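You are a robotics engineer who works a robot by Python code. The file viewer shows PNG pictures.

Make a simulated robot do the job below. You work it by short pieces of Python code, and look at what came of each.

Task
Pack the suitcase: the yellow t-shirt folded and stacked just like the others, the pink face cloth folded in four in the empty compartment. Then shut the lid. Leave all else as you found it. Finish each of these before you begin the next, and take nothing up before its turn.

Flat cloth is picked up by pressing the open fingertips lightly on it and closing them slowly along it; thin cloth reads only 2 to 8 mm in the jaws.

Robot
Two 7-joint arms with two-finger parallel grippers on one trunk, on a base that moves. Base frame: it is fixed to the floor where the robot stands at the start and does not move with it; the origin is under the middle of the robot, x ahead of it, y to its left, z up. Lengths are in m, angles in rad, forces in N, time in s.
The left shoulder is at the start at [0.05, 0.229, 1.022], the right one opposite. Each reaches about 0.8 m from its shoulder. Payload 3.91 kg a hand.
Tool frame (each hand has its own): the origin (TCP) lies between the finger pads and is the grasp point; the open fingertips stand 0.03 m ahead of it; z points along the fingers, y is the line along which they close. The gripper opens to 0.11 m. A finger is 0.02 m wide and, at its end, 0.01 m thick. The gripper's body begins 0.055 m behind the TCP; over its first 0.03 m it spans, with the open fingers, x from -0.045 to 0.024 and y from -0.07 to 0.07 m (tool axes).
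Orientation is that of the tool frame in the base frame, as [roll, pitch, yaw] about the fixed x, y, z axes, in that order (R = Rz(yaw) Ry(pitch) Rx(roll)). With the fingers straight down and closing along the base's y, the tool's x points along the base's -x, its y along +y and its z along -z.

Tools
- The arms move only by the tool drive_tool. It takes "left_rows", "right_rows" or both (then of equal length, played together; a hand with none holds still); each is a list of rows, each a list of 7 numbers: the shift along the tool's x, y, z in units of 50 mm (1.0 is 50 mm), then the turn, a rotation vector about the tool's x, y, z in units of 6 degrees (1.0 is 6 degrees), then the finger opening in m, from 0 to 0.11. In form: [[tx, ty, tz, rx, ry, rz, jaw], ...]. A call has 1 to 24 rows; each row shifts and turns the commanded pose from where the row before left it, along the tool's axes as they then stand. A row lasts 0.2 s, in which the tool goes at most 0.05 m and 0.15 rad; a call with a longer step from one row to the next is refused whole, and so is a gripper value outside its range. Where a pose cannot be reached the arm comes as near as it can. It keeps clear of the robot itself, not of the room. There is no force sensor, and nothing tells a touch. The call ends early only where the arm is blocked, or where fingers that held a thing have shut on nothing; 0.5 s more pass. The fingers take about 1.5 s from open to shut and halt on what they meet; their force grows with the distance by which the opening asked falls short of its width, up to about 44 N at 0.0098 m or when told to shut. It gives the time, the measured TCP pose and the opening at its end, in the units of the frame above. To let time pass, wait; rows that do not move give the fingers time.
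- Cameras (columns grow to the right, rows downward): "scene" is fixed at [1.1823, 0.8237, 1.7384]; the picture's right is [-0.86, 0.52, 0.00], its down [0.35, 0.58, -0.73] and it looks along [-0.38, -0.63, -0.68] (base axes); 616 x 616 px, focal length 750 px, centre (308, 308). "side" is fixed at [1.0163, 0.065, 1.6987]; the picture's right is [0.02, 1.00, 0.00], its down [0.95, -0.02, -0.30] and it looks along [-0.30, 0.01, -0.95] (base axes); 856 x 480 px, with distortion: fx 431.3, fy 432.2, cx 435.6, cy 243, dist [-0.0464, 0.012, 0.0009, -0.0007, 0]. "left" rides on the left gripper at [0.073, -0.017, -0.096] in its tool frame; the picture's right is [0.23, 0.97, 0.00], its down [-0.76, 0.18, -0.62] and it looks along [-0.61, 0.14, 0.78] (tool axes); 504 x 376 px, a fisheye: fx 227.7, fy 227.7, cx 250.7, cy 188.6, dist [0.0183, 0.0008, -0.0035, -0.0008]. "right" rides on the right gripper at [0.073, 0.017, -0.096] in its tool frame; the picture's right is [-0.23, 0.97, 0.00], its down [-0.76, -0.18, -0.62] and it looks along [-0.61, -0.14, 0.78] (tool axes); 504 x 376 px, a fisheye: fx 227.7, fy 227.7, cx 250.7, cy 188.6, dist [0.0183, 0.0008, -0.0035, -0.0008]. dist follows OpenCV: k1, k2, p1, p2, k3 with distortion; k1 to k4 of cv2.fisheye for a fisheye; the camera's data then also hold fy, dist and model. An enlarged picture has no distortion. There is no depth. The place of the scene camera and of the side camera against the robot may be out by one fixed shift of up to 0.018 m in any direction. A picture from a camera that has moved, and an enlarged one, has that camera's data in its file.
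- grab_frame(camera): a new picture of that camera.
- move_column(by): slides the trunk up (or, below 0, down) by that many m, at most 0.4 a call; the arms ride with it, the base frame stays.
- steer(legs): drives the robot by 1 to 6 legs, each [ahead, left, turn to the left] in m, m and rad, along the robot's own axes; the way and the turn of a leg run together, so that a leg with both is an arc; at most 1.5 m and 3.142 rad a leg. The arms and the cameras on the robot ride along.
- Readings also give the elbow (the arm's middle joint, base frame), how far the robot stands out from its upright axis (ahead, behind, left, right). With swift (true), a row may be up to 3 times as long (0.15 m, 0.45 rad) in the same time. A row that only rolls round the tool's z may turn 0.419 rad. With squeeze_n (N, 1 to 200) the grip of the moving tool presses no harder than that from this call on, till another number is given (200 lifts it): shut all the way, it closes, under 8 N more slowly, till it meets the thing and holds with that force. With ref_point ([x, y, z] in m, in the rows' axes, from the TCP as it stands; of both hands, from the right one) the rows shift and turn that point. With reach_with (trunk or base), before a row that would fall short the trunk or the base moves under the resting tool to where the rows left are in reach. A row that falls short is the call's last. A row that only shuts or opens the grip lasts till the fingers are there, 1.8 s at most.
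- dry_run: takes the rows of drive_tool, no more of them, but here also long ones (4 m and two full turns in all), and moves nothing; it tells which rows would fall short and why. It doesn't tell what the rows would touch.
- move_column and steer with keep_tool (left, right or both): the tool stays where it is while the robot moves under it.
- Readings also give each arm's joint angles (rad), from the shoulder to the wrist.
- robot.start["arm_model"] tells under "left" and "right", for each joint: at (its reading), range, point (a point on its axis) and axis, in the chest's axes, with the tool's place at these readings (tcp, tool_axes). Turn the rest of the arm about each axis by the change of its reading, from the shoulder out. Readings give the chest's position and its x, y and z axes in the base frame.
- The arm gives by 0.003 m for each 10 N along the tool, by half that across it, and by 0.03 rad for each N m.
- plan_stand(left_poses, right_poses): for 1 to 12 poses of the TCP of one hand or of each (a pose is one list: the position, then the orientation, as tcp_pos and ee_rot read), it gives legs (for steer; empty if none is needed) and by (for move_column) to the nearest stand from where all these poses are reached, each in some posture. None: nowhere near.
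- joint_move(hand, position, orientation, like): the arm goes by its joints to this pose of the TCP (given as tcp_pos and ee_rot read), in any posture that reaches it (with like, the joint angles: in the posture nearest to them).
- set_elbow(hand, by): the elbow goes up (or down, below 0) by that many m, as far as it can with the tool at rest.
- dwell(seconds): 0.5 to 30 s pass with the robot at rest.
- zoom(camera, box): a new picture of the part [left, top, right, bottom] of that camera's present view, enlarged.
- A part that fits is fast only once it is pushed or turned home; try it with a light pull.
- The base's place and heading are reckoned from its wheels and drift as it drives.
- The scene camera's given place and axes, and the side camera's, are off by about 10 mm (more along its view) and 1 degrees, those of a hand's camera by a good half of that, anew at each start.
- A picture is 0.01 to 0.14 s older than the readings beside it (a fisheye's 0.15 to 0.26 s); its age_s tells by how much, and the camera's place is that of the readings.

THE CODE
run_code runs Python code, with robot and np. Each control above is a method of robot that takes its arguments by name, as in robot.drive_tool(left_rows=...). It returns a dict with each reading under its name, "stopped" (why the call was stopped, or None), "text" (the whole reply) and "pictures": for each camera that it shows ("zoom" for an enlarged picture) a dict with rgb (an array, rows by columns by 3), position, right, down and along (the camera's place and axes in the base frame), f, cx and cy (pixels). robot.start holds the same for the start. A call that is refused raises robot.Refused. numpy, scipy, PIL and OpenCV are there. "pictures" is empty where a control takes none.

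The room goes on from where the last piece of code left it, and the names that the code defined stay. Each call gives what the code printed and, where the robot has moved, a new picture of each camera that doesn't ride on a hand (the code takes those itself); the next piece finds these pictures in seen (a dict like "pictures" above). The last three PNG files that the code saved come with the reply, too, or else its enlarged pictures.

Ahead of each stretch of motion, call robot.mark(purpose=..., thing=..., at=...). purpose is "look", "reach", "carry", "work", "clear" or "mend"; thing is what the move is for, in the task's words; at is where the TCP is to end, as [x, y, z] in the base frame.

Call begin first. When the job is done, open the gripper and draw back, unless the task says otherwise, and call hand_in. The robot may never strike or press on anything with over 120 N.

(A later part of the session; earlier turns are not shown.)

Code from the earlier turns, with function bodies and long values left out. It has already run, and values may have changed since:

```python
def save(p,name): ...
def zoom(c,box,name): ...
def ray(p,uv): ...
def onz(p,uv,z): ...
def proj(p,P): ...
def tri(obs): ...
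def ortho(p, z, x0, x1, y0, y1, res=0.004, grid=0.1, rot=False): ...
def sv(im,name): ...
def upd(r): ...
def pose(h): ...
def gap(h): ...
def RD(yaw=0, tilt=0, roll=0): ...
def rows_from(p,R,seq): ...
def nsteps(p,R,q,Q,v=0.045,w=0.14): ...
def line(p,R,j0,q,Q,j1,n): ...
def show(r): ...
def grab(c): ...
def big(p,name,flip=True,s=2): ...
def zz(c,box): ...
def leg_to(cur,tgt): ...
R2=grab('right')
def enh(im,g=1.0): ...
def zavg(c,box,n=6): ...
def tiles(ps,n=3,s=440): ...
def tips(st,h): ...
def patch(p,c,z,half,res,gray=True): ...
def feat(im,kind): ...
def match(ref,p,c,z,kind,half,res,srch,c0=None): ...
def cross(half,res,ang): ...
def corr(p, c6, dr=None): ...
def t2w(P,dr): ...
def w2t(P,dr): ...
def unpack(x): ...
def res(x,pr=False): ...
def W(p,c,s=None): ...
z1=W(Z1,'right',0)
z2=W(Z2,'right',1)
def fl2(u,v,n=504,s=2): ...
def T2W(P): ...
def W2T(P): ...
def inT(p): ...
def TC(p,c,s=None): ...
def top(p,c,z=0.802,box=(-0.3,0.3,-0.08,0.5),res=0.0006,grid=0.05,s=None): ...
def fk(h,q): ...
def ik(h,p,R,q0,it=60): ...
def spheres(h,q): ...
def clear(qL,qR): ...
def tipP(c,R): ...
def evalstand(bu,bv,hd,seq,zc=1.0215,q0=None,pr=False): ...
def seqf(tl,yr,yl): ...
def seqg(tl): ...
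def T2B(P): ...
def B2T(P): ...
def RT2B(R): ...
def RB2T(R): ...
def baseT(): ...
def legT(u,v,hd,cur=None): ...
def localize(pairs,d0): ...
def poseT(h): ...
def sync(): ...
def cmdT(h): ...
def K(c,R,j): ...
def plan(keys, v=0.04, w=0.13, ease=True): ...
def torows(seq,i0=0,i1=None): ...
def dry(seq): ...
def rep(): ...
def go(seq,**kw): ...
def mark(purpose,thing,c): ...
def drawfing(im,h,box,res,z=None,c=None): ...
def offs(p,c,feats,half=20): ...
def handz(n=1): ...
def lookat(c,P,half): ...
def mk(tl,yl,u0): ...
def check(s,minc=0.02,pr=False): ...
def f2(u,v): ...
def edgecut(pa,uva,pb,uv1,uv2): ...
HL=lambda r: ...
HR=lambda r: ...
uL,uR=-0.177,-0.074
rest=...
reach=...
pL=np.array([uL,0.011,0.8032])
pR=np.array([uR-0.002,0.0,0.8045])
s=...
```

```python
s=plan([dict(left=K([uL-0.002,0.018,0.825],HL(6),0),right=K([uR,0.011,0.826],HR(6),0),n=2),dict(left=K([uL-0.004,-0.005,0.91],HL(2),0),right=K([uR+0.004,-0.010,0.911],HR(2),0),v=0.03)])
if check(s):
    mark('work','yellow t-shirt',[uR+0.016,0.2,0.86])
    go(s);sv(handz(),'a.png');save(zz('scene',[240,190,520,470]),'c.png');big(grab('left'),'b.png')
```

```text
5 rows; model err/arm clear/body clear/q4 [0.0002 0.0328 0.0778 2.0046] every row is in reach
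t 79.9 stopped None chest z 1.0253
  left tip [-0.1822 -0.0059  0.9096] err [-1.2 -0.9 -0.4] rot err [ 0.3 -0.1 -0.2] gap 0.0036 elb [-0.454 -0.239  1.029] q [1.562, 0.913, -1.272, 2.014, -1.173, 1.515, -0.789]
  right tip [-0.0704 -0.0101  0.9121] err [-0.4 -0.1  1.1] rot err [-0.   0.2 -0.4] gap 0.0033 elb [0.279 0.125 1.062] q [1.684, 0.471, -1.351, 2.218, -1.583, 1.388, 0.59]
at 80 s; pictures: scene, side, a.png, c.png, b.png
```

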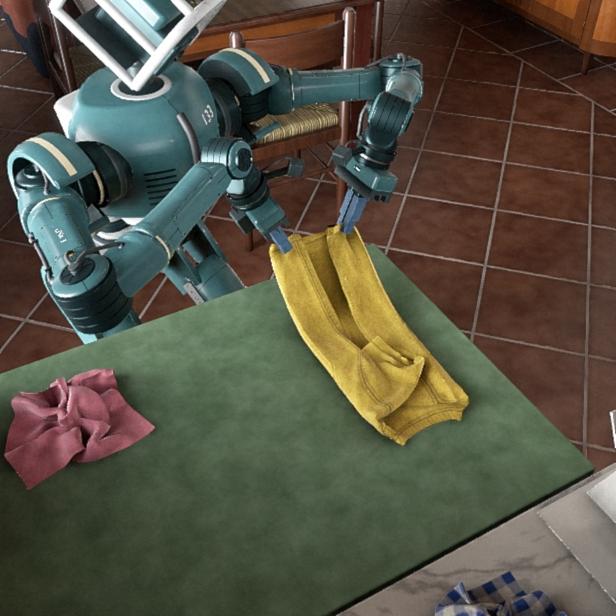

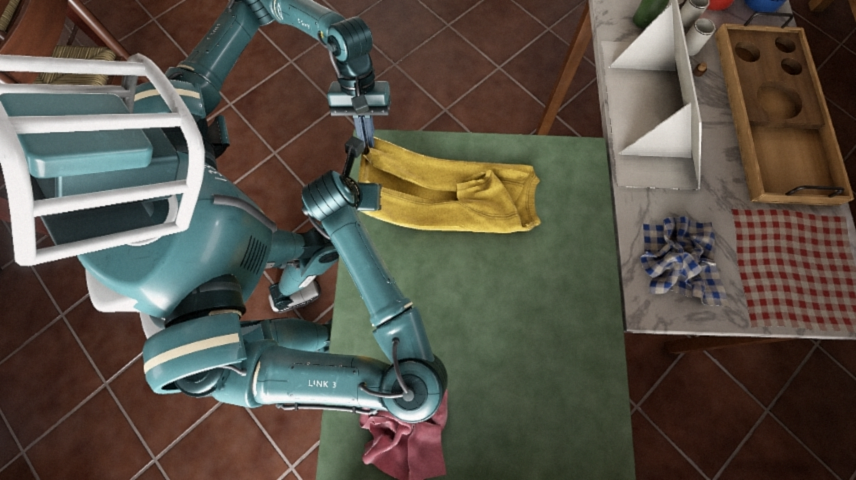

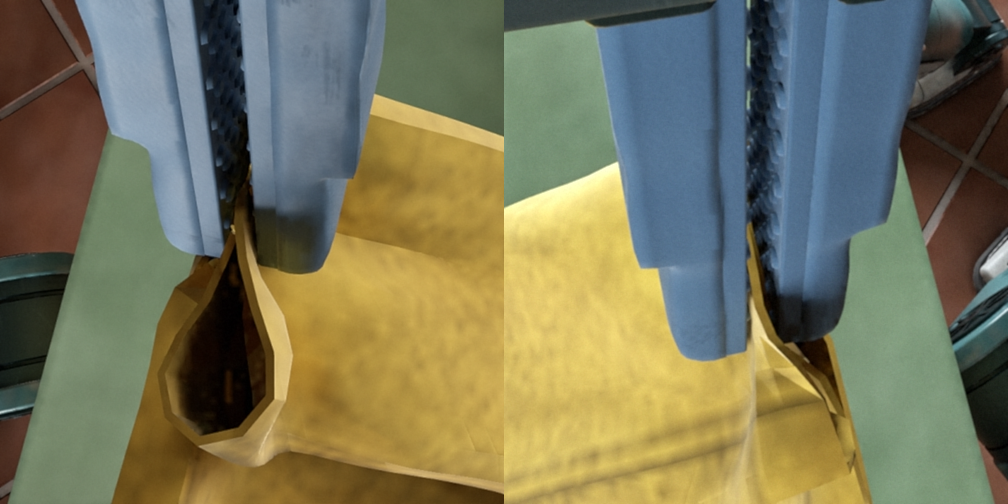

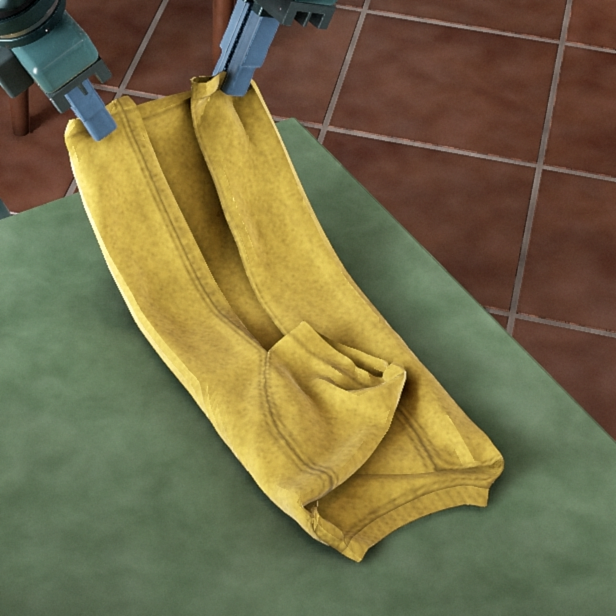

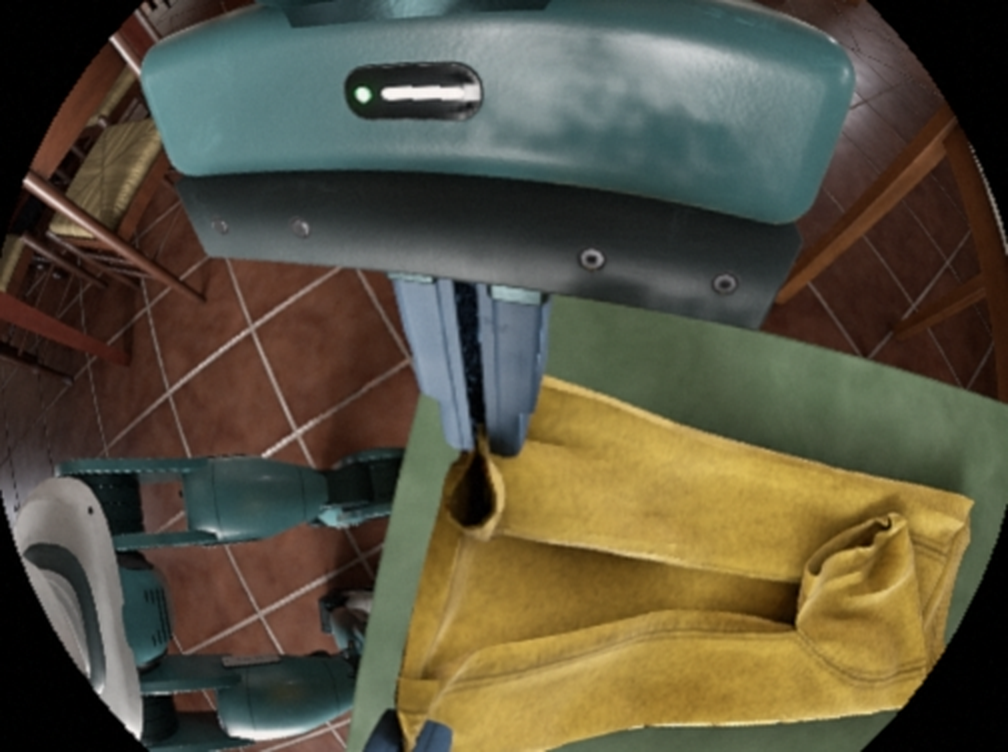

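```python
a,b_=uL-0.004,uR+0.004
s=plan([dict(left=K([a,-0.035,0.97],HL(0),0),right=K([b_,-0.038,0.971],HR(0),0),v=0.03),
        dict(left=K([a+0.002,-0.03,0.995],HL(0),0),right=K([b_+0.002,-0.033,0.996],HR(0),0),v=0.03),
        dict(left=K([a+0.004,0.02,1.0],HL(-2),0),right=K([b_+0.004,0.017,1.001],HR(-2),0),v=0.03),
        dict(left=K([a+0.006,0.09,0.975],HL(-4),0),right=K([b_+0.006,0.087,0.976],HR(-4),0),v=0.03)])
if check(s):
    go(s);save(zz('scene',[240,190,520,470]),'c.png');big(grab('left'),'b.png')
    sv(top(zz('side',[320,100,560,260]),'side',0.806,(-0.26,0.04,-0.08,0.36),0.0005,0.02),'a.png')
```

```text
9 rows; model err/arm clear/body clear/q4 [0.     0.0382 0.0552 1.4277] every row is in reach
t 82.6 stopped None chest z 1.0212
  left tip [-0.1757  0.0887  0.9744] err [-0.7 -1.3 -0.6] rot err [-0.1 -0.1  0.1] gap 0.0036 elb [-0.394 -0.145  1.065] q [1.71, 0.543, -1.286, 1.428, -1.096, 1.758, -0.922]
  right tip [-0.0644  0.0874  0.9771] err [-0.4  0.4  1.1] rot err [-0.2 -0.1 -0.2] gap 0.003 elb [0.301 0.124 1.06 ] q [1.684, 0.539, -1.196, 1.827, -1.342, 1.538, 0.136]
at 83 s; pictures: scene, side, c.png, b.png, a.png
```

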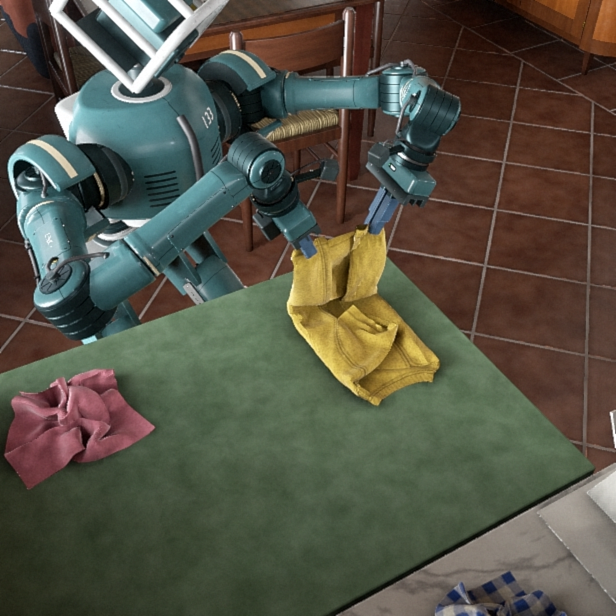

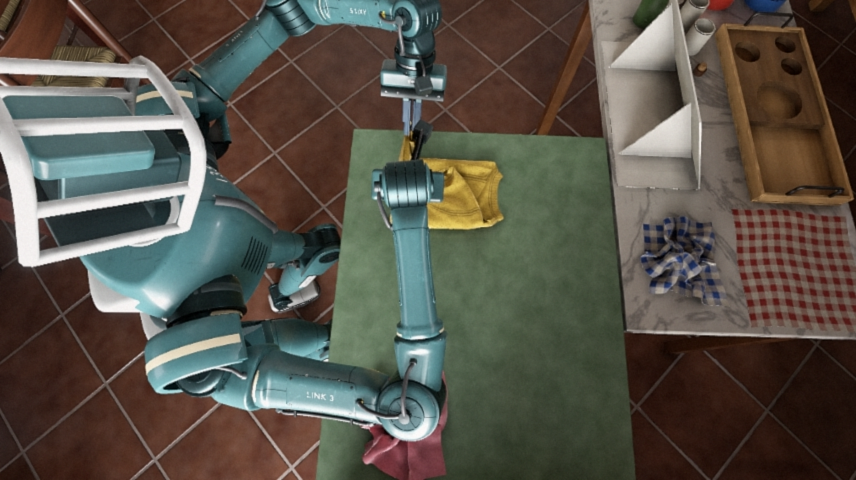

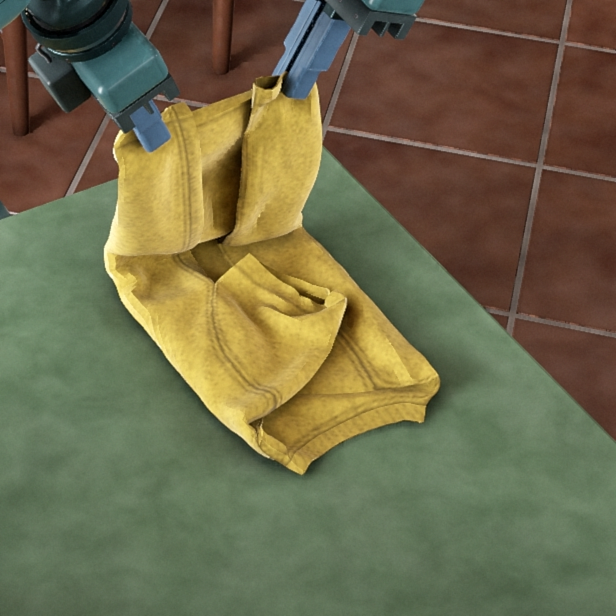

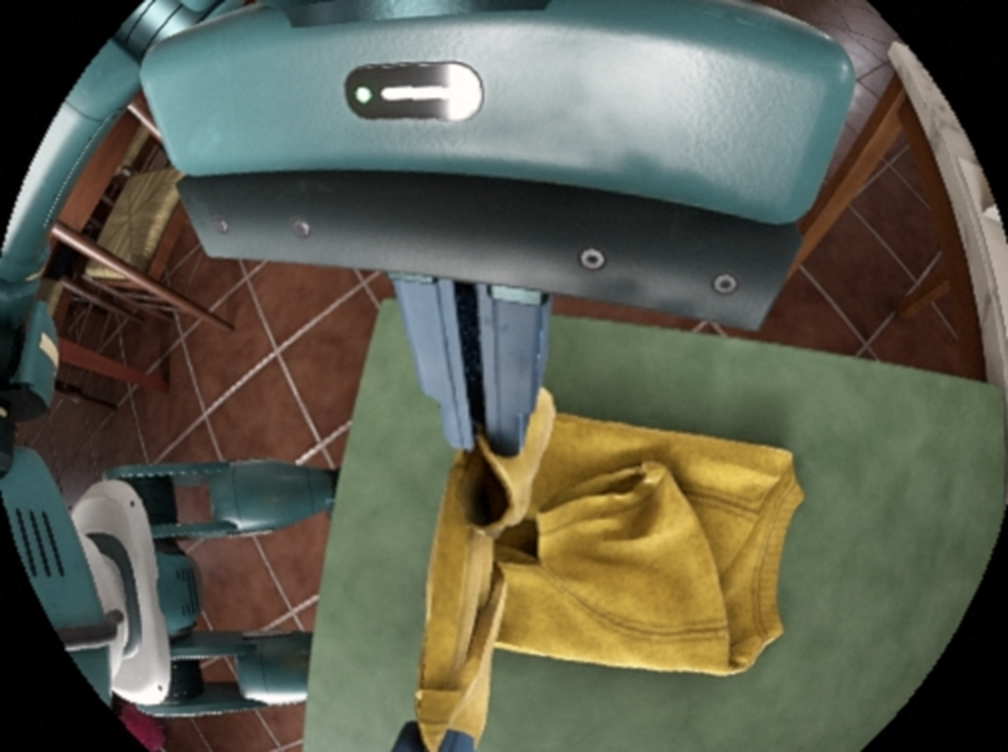

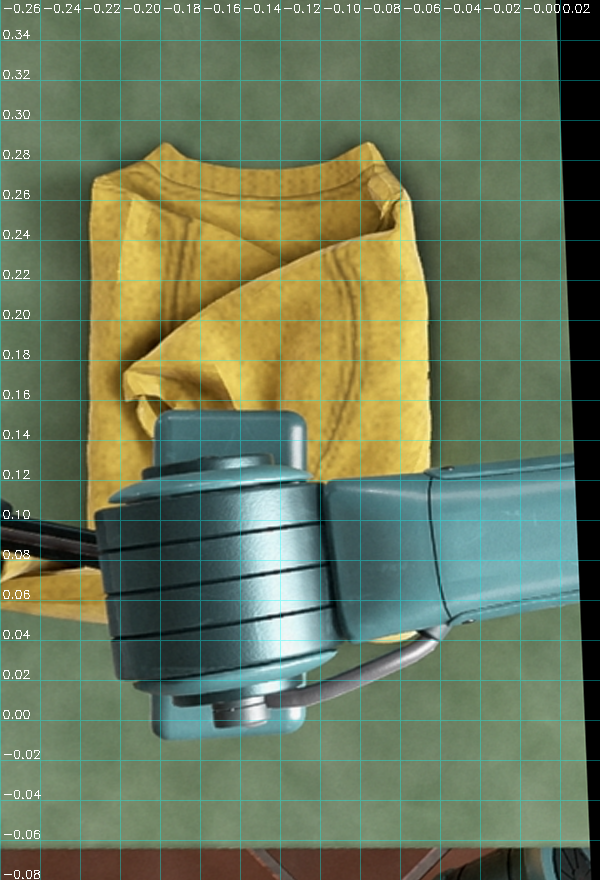

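```python
a,b_=-0.187,-0.077
s=plan([dict(left=K([a+0.006,0.17,0.935],HL(0),0),right=K([b_+0.006,0.166,0.936],HR(-4),0),v=0.03),
        dict(left=K([a,0.232,0.875],HL(6),0),right=K([b_,0.227,0.876],HR(-2),0),v=0.03),
        dict(left=K([a,0.256,0.826],HL(9),0),right=K([b_,0.251,0.826],HR(0),0),v=0.025)])
if check(s):
    go(s);save(zz('scene',[240,230,480,470]),'c.png');big(grab('left'),'b.png');big(grab('right'),'a.png')
```

```text
9 rows; model err/arm clear/body clear/q4 [0.     0.0379 0.2068 0.7779] every row is in reach
t 88.0 stopped None chest z 1.0212
  left tip [-0.1881  0.2551  0.8259] err [-1.1 -0.9 -0.1] rot err [0.2 0.2 0.1] gap 0.0036 elb [-0.317 -0.077  1.004] q [1.501, 0.215, -1.379, 0.798, -1.372, 1.405, -1.351]
  right tip [-0.0774  0.2504  0.8273] err [-0.4 -0.6  1.3] rot err [-0.2  0.  -0.1] gap 0.0033 elb [0.282 0.126 0.988] q [1.435, 0.483, -1.328, 1.346, -1.574, 1.326, -0.374]
at 89 s; pictures: scene, side, c.png, b.png, a.png
```

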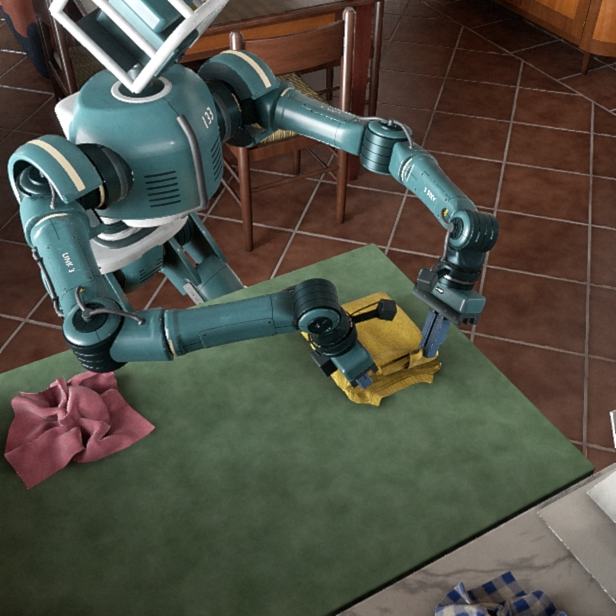

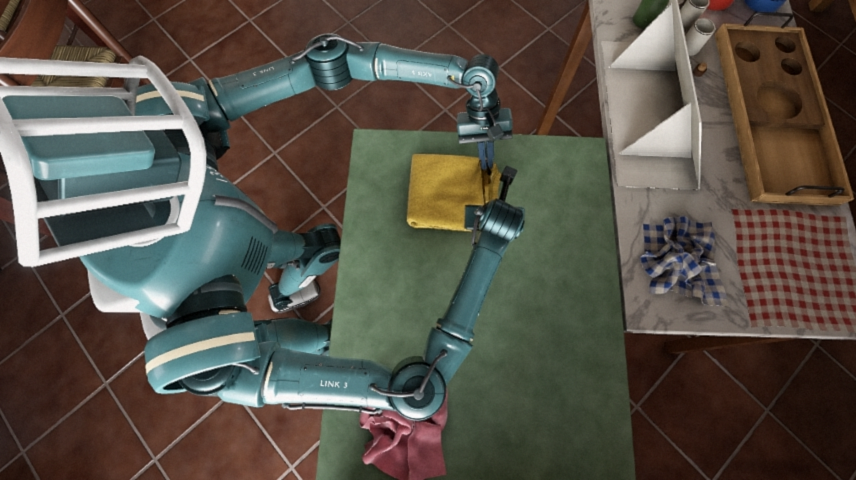

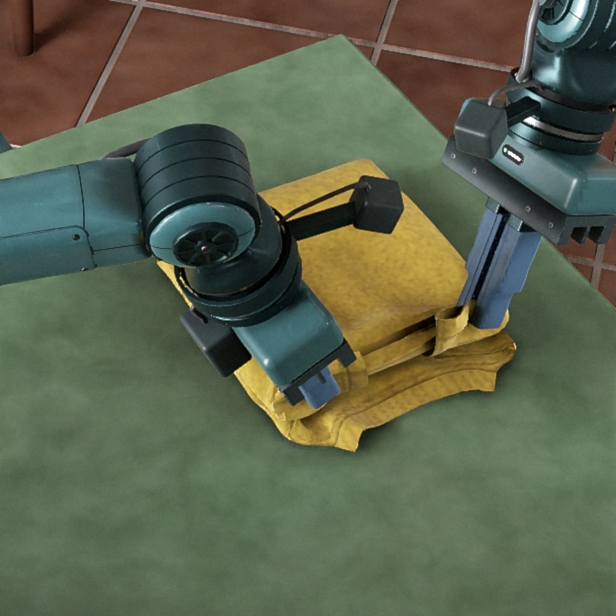

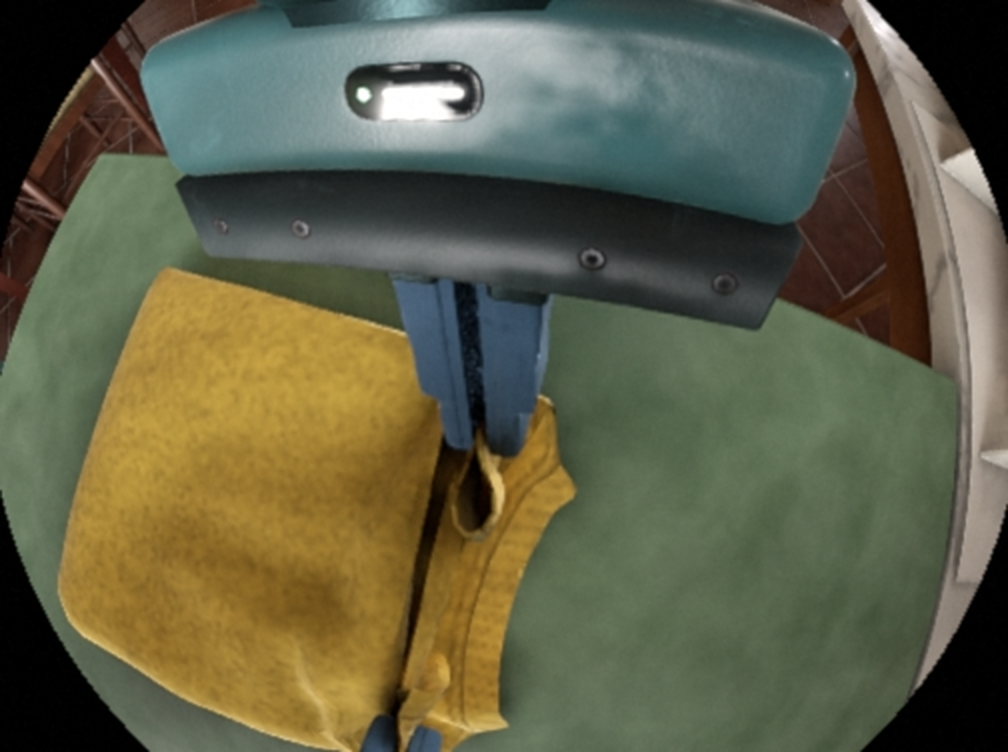

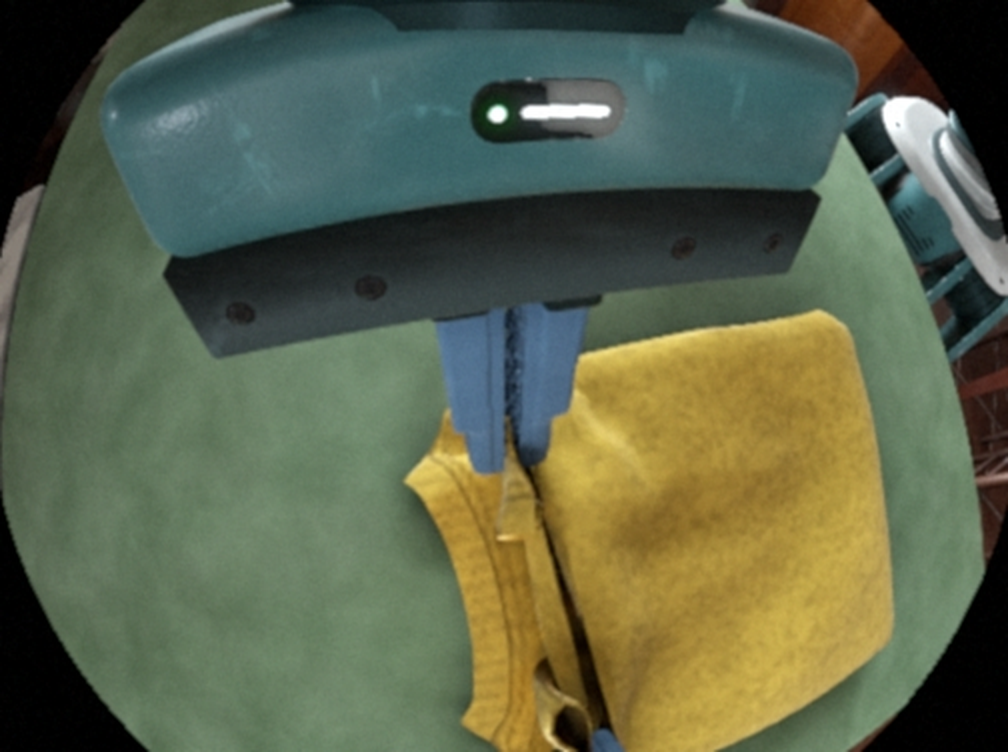

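```python
s=plan([dict(left=K([a,0.262,0.828],HL(10),0.02),right=K([b_,0.257,0.828],HR(1),0.02),n=3),
        dict(left=K([a,0.281,0.834],HL(15),0.024),right=K([b_,0.277,0.834],HR(5),0.024),n=2),
        dict(left=K([a-0.012,0.27,0.875],HL(14),0.03),right=K([b_+0.006,0.266,0.875],HR(5),0.03),n=2),
        dict(left=K([-0.30,0.15,0.93],RD(140,0,-5),0.036),right=K([-0.11,0.13,0.89],RD(0,-10,7),0.042)),
        dict(left=K([-0.33,0.09,0.96],RD(115,0,0),0.036),right=K([-0.132,0.088,0.865],RD(0,0,9),0.042))])
if check(s):
    mark('reach','yellow t-shirt',[-0.132,0.083,0.895])
    go(s);ZC=zz('scene',[260,250,470,460]);save(ZC,'c.png')
    bx=(-0.26,0.02,0.02,0.32);sv(np.hstack([drawfing(top(grab('right'),'right',0.815,bx,0.0005,0.02),'right',bx,0.0005),top(zz('side',[360,120,540,260]),'side',0.815,bx,0.0005,0.02)]),'a.png');big(grab('right'),'b.png')
```

```text
18 rows; model err/arm clear/body clear/q4 [0.0002 0.0403 0.1864 0.7567] every row is in reach
t 92.9 stopped None chest z 1.022
  left tip [-0.331   0.0889  0.9598] err [-1.  -1.1 -0.2] rot err [-0.2 -0.1  0.1] gap 0.0357 elb [-0.418 -0.187  1.1  ] q [1.883, 0.686, -1.548, 1.395, -1.365, 1.829, -2.332]
  right tip [-0.132   0.0888  0.8667] err [0.  0.8 1.7] rot err [ 0.1 -0.  -0. ] gap 0.0432 elb [0.162 0.108 1.056] q [1.676, 0.093, -1.496, 1.539, -1.623, 1.696, 0.236]
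at 93 s; pictures: scene, side, c.png, a.png, b.png
```

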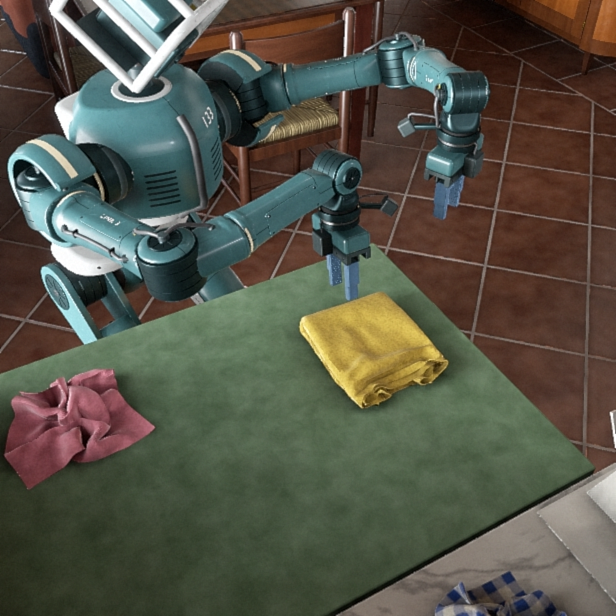

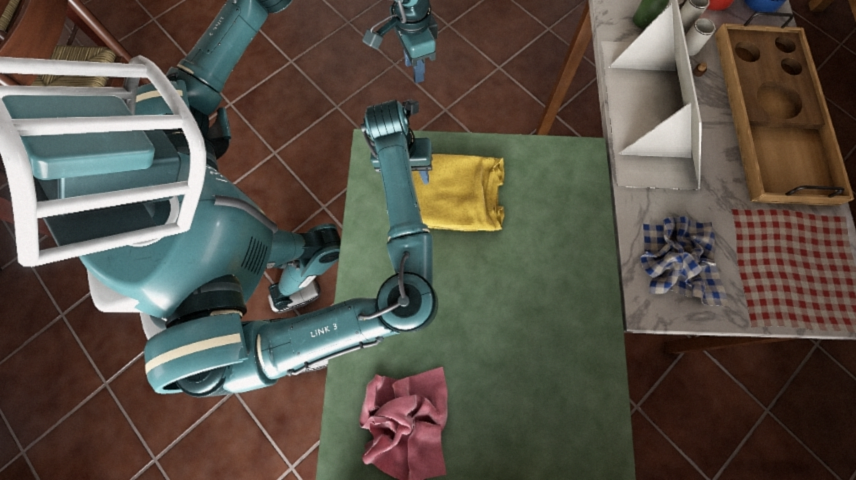

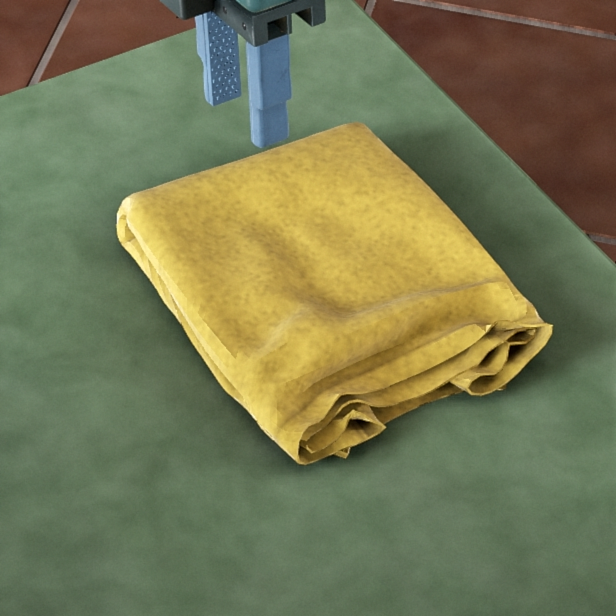

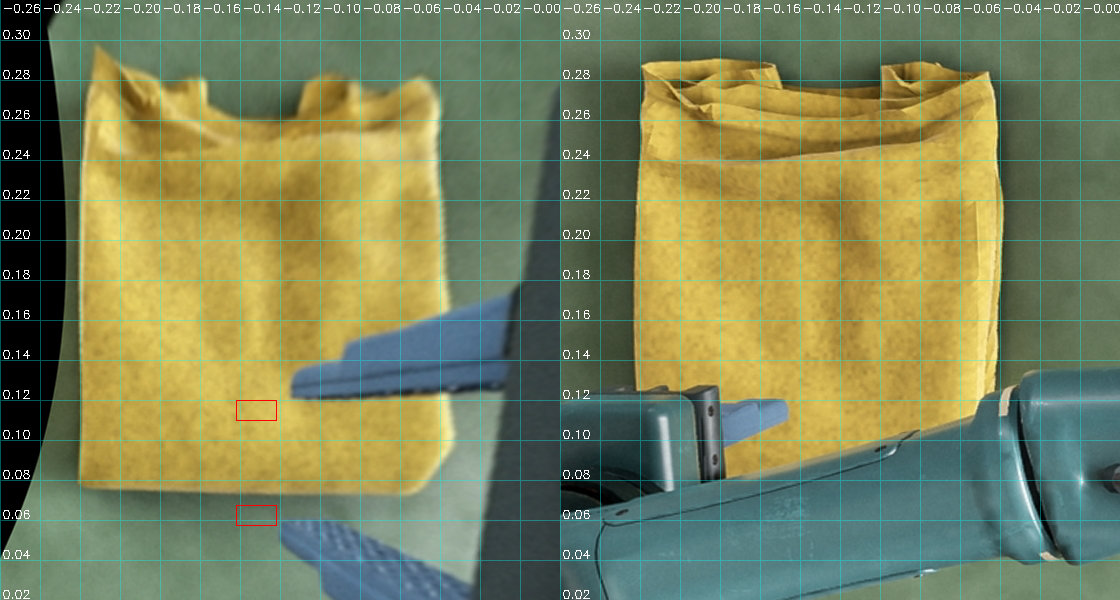

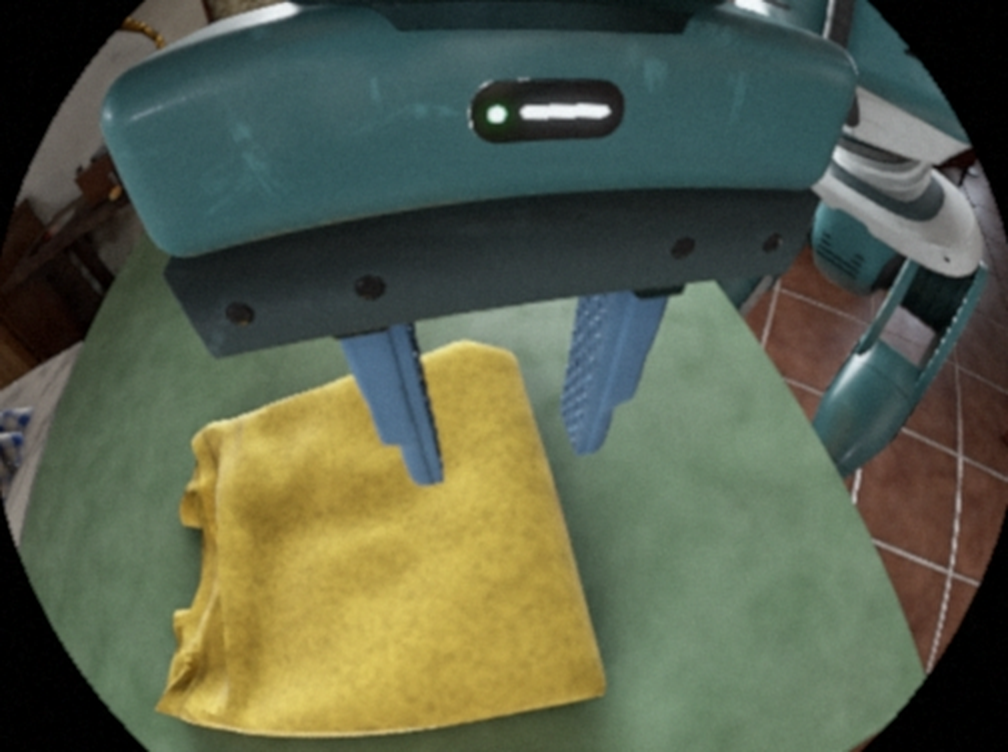

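```python
uP=-0.130
def pk(g,r,vi,zl=0.7965,j=None):
    ge=max(g,0.012);t=np.radians(r)
    return K([uP,vi-ge/2*np.cos(t),zl+(ge/2+0.01)*np.sin(t)],RD(0,0,r),g if j is None else j)
s=plan([dict(right=pk(0.042,9,0.108,0.825)),dict(right=pk(0.042,9,0.108),n=4),dict(right=pk(0.033,11,0.107),n=2),dict(right=pk(0.024,14,0.106),n=2),dict(right=pk(0.016,18,0.105),n=2),dict(right=pk(0.0,21,0.104),n=3),dict(right=pk(0.0,21,0.104,0.7975),n=2)])
if check(s):
    go(s);ZC=zz('scene',[260,250,470,460]);save(ZC,'c.png');big(zz('right',[170,60,330,220]),'a.png');big(zz('left',[20,60,260,300]),'b.png')
```

```text
16 rows; model err/arm clear/body clear/q4 [0.0002 0.0884 0.1653 1.3915] every row is in reach
t 96.3 stopped None chest z 1.022
  left tip [-0.3308  0.0888  0.9599] err [-0.8 -1.2 -0.1] rot err [-0.1 -0.   0.1] gap 0.0357 elb [-0.418 -0.187  1.1  ] q [1.881, 0.686, -1.546, 1.395, -1.367, 1.829, -2.332]
  right tip [-0.1306  0.0979  0.8057] err [-0.6 -0.5  2.5] rot err [0.  0.3 0.1] gap 0.0072 elb [0.156 0.108 1.036] q [1.621, 0.075, -1.656, 1.651, -1.869, 1.614, 0.375]
at 96 s; pictures: scene, side, c.png, a.png, b.png
```

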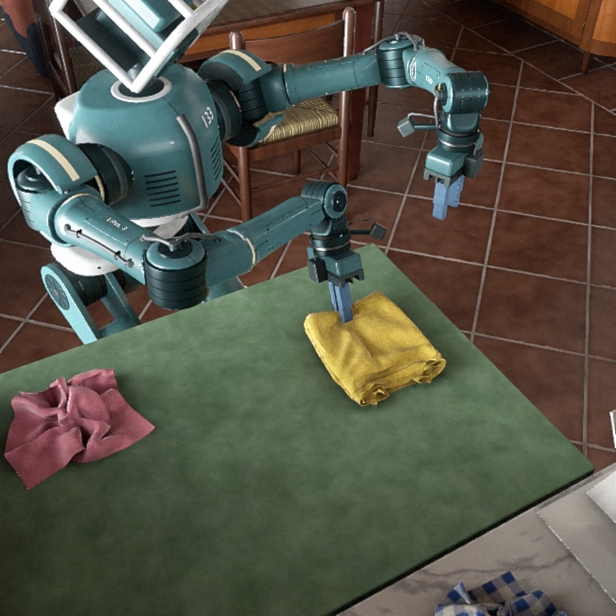

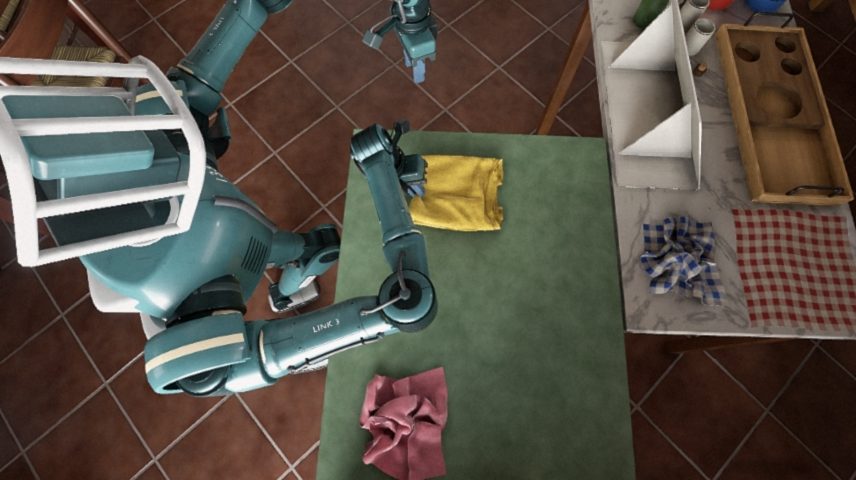

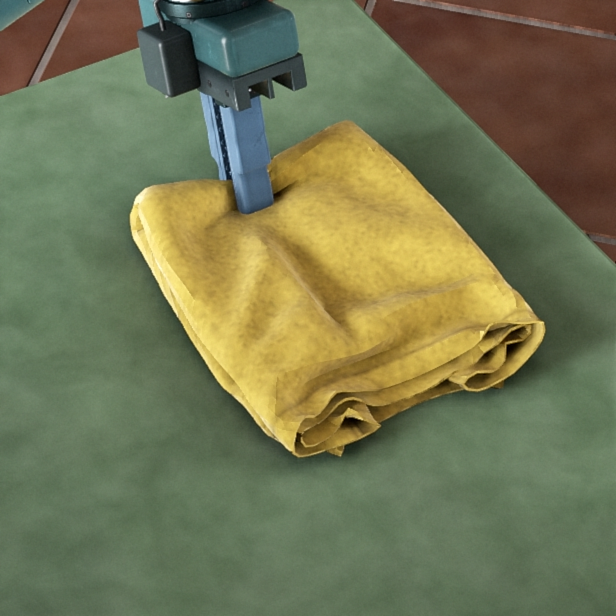

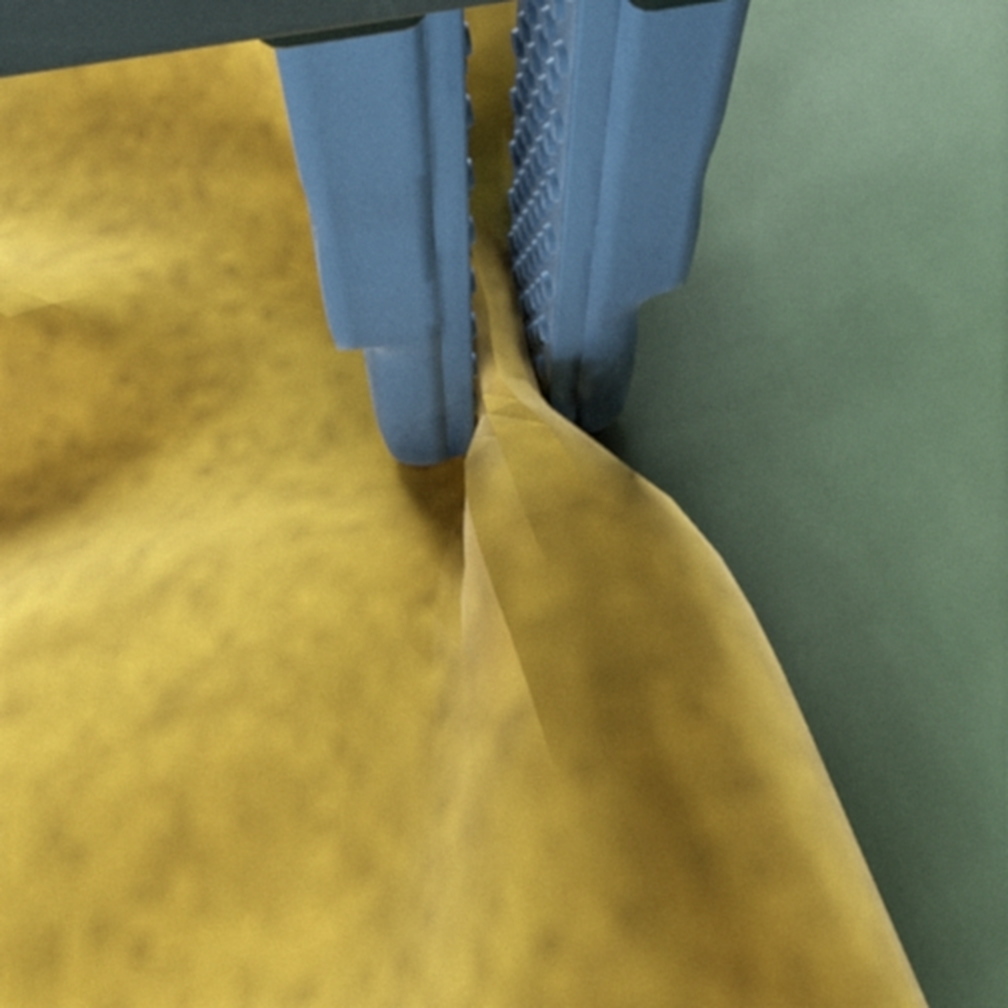

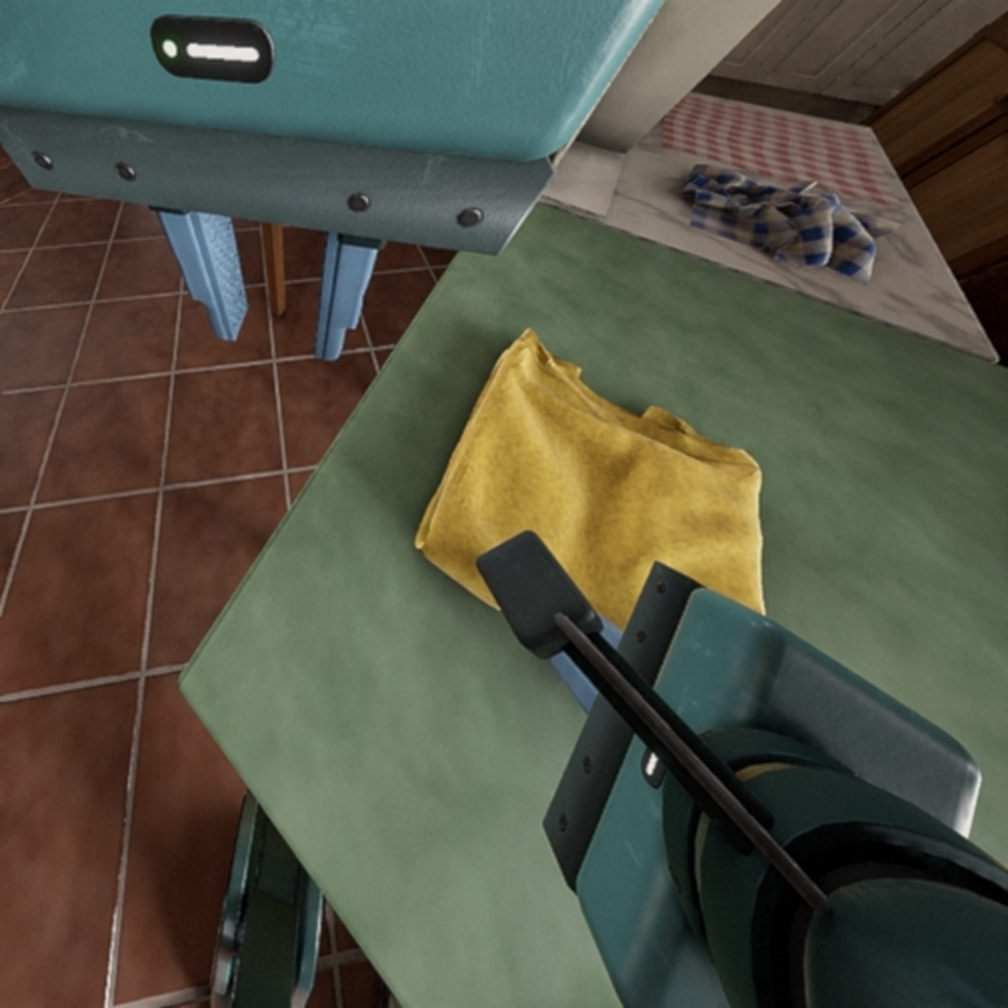

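```python
s=plan([dict(right=K([uP,0.099,0.825],RD(0,0,21),0),n=2),dict(right=K([uP,0.115,0.92],RD(0,0,18),0),v=0.025),dict(right=K([uP+0.01,0.16,1.035],RD(0,0,5),0),v=0.025)])
if check(s):
    mark('carry','yellow t-shirt',[0.69,0.01,0.89])
    go(s);ZC=zz('scene',[250,160,490,400]);save(ZC,'c.png');big(grab('right'),'a.png');big(grab('left'),'b.png')
```

```text
12 rows; model err/arm clear/body clear/q4 [0.0002 0.0347 0.1654 1.0049] every row is in reach
t 99.8 stopped None chest z 1.023
  left tip [-0.3309  0.089   0.9597] err [-0.9 -1.  -0.3] rot err [-0.1 -0.   0.1] gap 0.0357 elb [-0.418 -0.187  1.1  ] q [1.88, 0.686, -1.548, 1.396, -1.367, 1.827, -2.332]
  right tip [-0.119   0.1608  1.0362] err [1.  0.8 1.2] rot err [ 0.1  0.1 -0.1] gap 0.0069 elb [0.159 0.075 1.162] q [2.033, 0.044, -1.525, 1.011, -1.292, 1.845, -0.195]
at 101 s; pictures: scene, side, c.png, a.png, b.png
```

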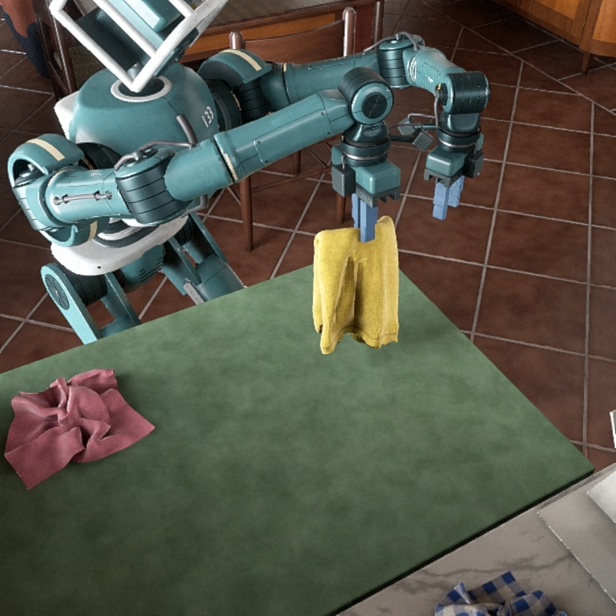

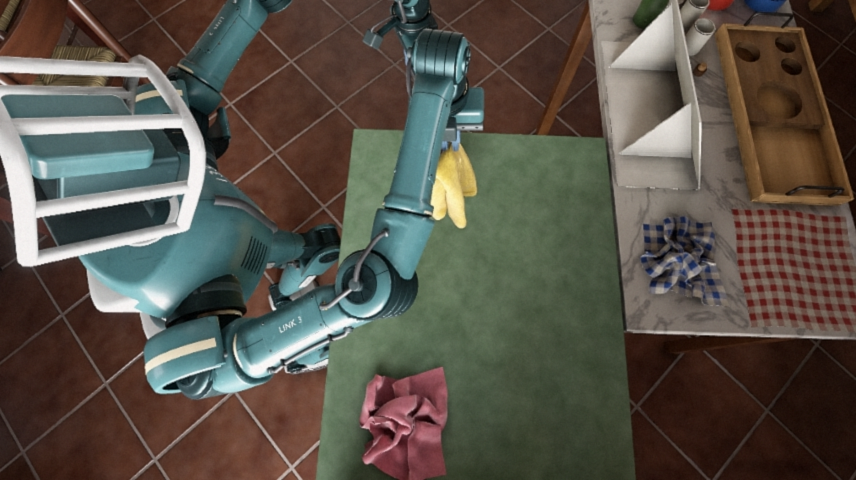

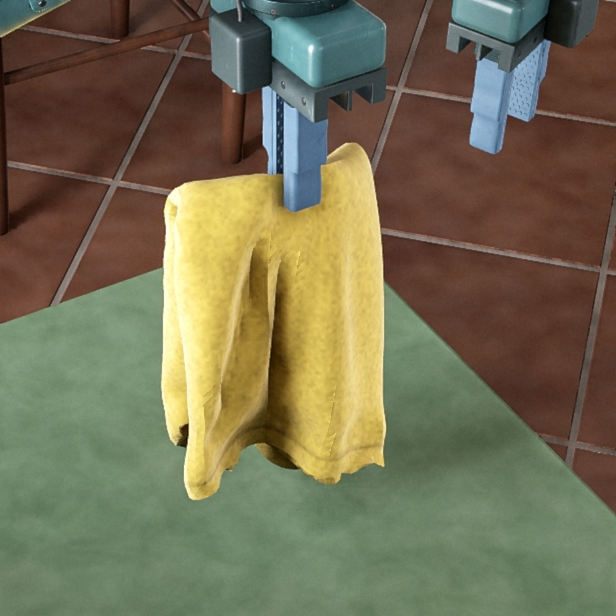

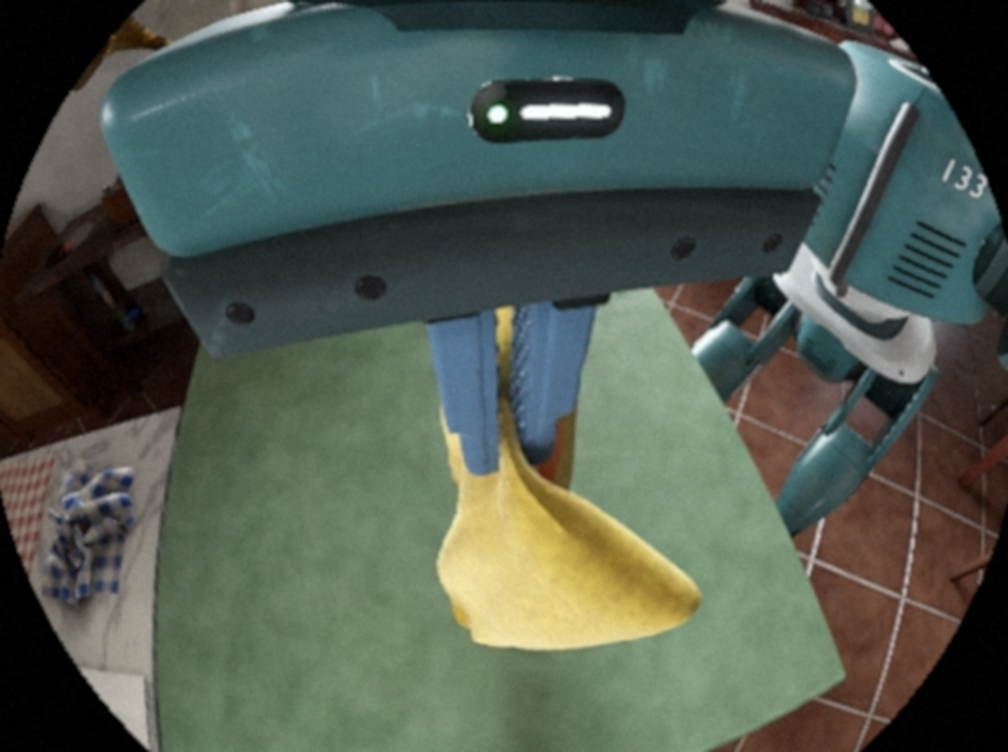

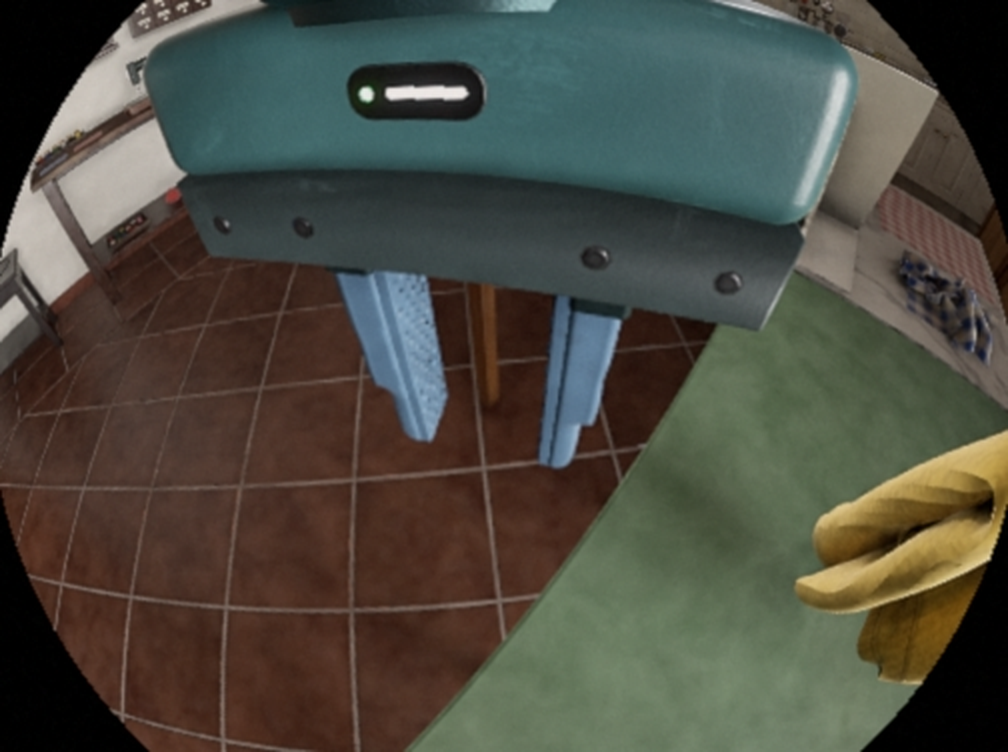

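```python
def onv(p,uv,v):
    d=ray(p,uv);o=np.asarray(p['position']);return o+d*((v-o[1])/d[:,1])[:,None]
z2T=inT(z2);z1T=inT(z1)
for P in[(1.2776,-0.1332,0.8027),(1.2826,-0.1333,0.8583),(1.5477,-0.1499,0.863),(1.305,0.385,0.8621),(1.563,0.1586,0.8479),(1.3356,-0.0898,.84),(1.507,-0.0957,.84),(1.5164,0.0918,.84),(1.3407,0.1001,.84),(1.376,0.1154,.84),(1.4738,0.1109,.84),(1.558,-0.1681,0.796)]: print(W2T(P))
print(onv(z2T,[fl2(903,361),fl2(906,348),fl2(901,2),fl2(938,338),fl2(934,2)],-0.046))
r2=TC(R2,'right',1);print(onv(r2,[f2(562,497),f2(560,302),f2(579,490),f2(578,300)],-0.046))
```

```text
[ 0.5511 -0.0448  0.8027]
[ 0.5561 -0.0446  0.8583]
[ 0.8217 -0.0459  0.863 ]
[0.5486 0.4742 0.8621]
[0.8192 0.263  0.8479]
[0.6065 0.0019 0.84  ]
[0.778  0.0059 0.84  ]
[0.7765 0.1936 0.84  ]
[0.6007 0.1918 0.84  ]
[0.635  0.2091 0.84  ]
[0.7329 0.2102 0.84  ]
[ 0.833  -0.0635  0.796 ]
[[ 0.8221 -0.046   0.8617]
 [ 0.8273 -0.046   0.8687]
 [ 0.8655 -0.046   1.0964]
 [ 0.8681 -0.046   0.8551]
 [ 0.9066 -0.046   1.0885]]
[[ 0.8304 -0.046   0.8645]
 [ 0.8739 -0.046   1.126 ]
 [ 0.8761 -0.046   0.8516]
 [ 0.9211 -0.046   1.1221]]
at 101 s; pictures: none, as the robot has not moved
```

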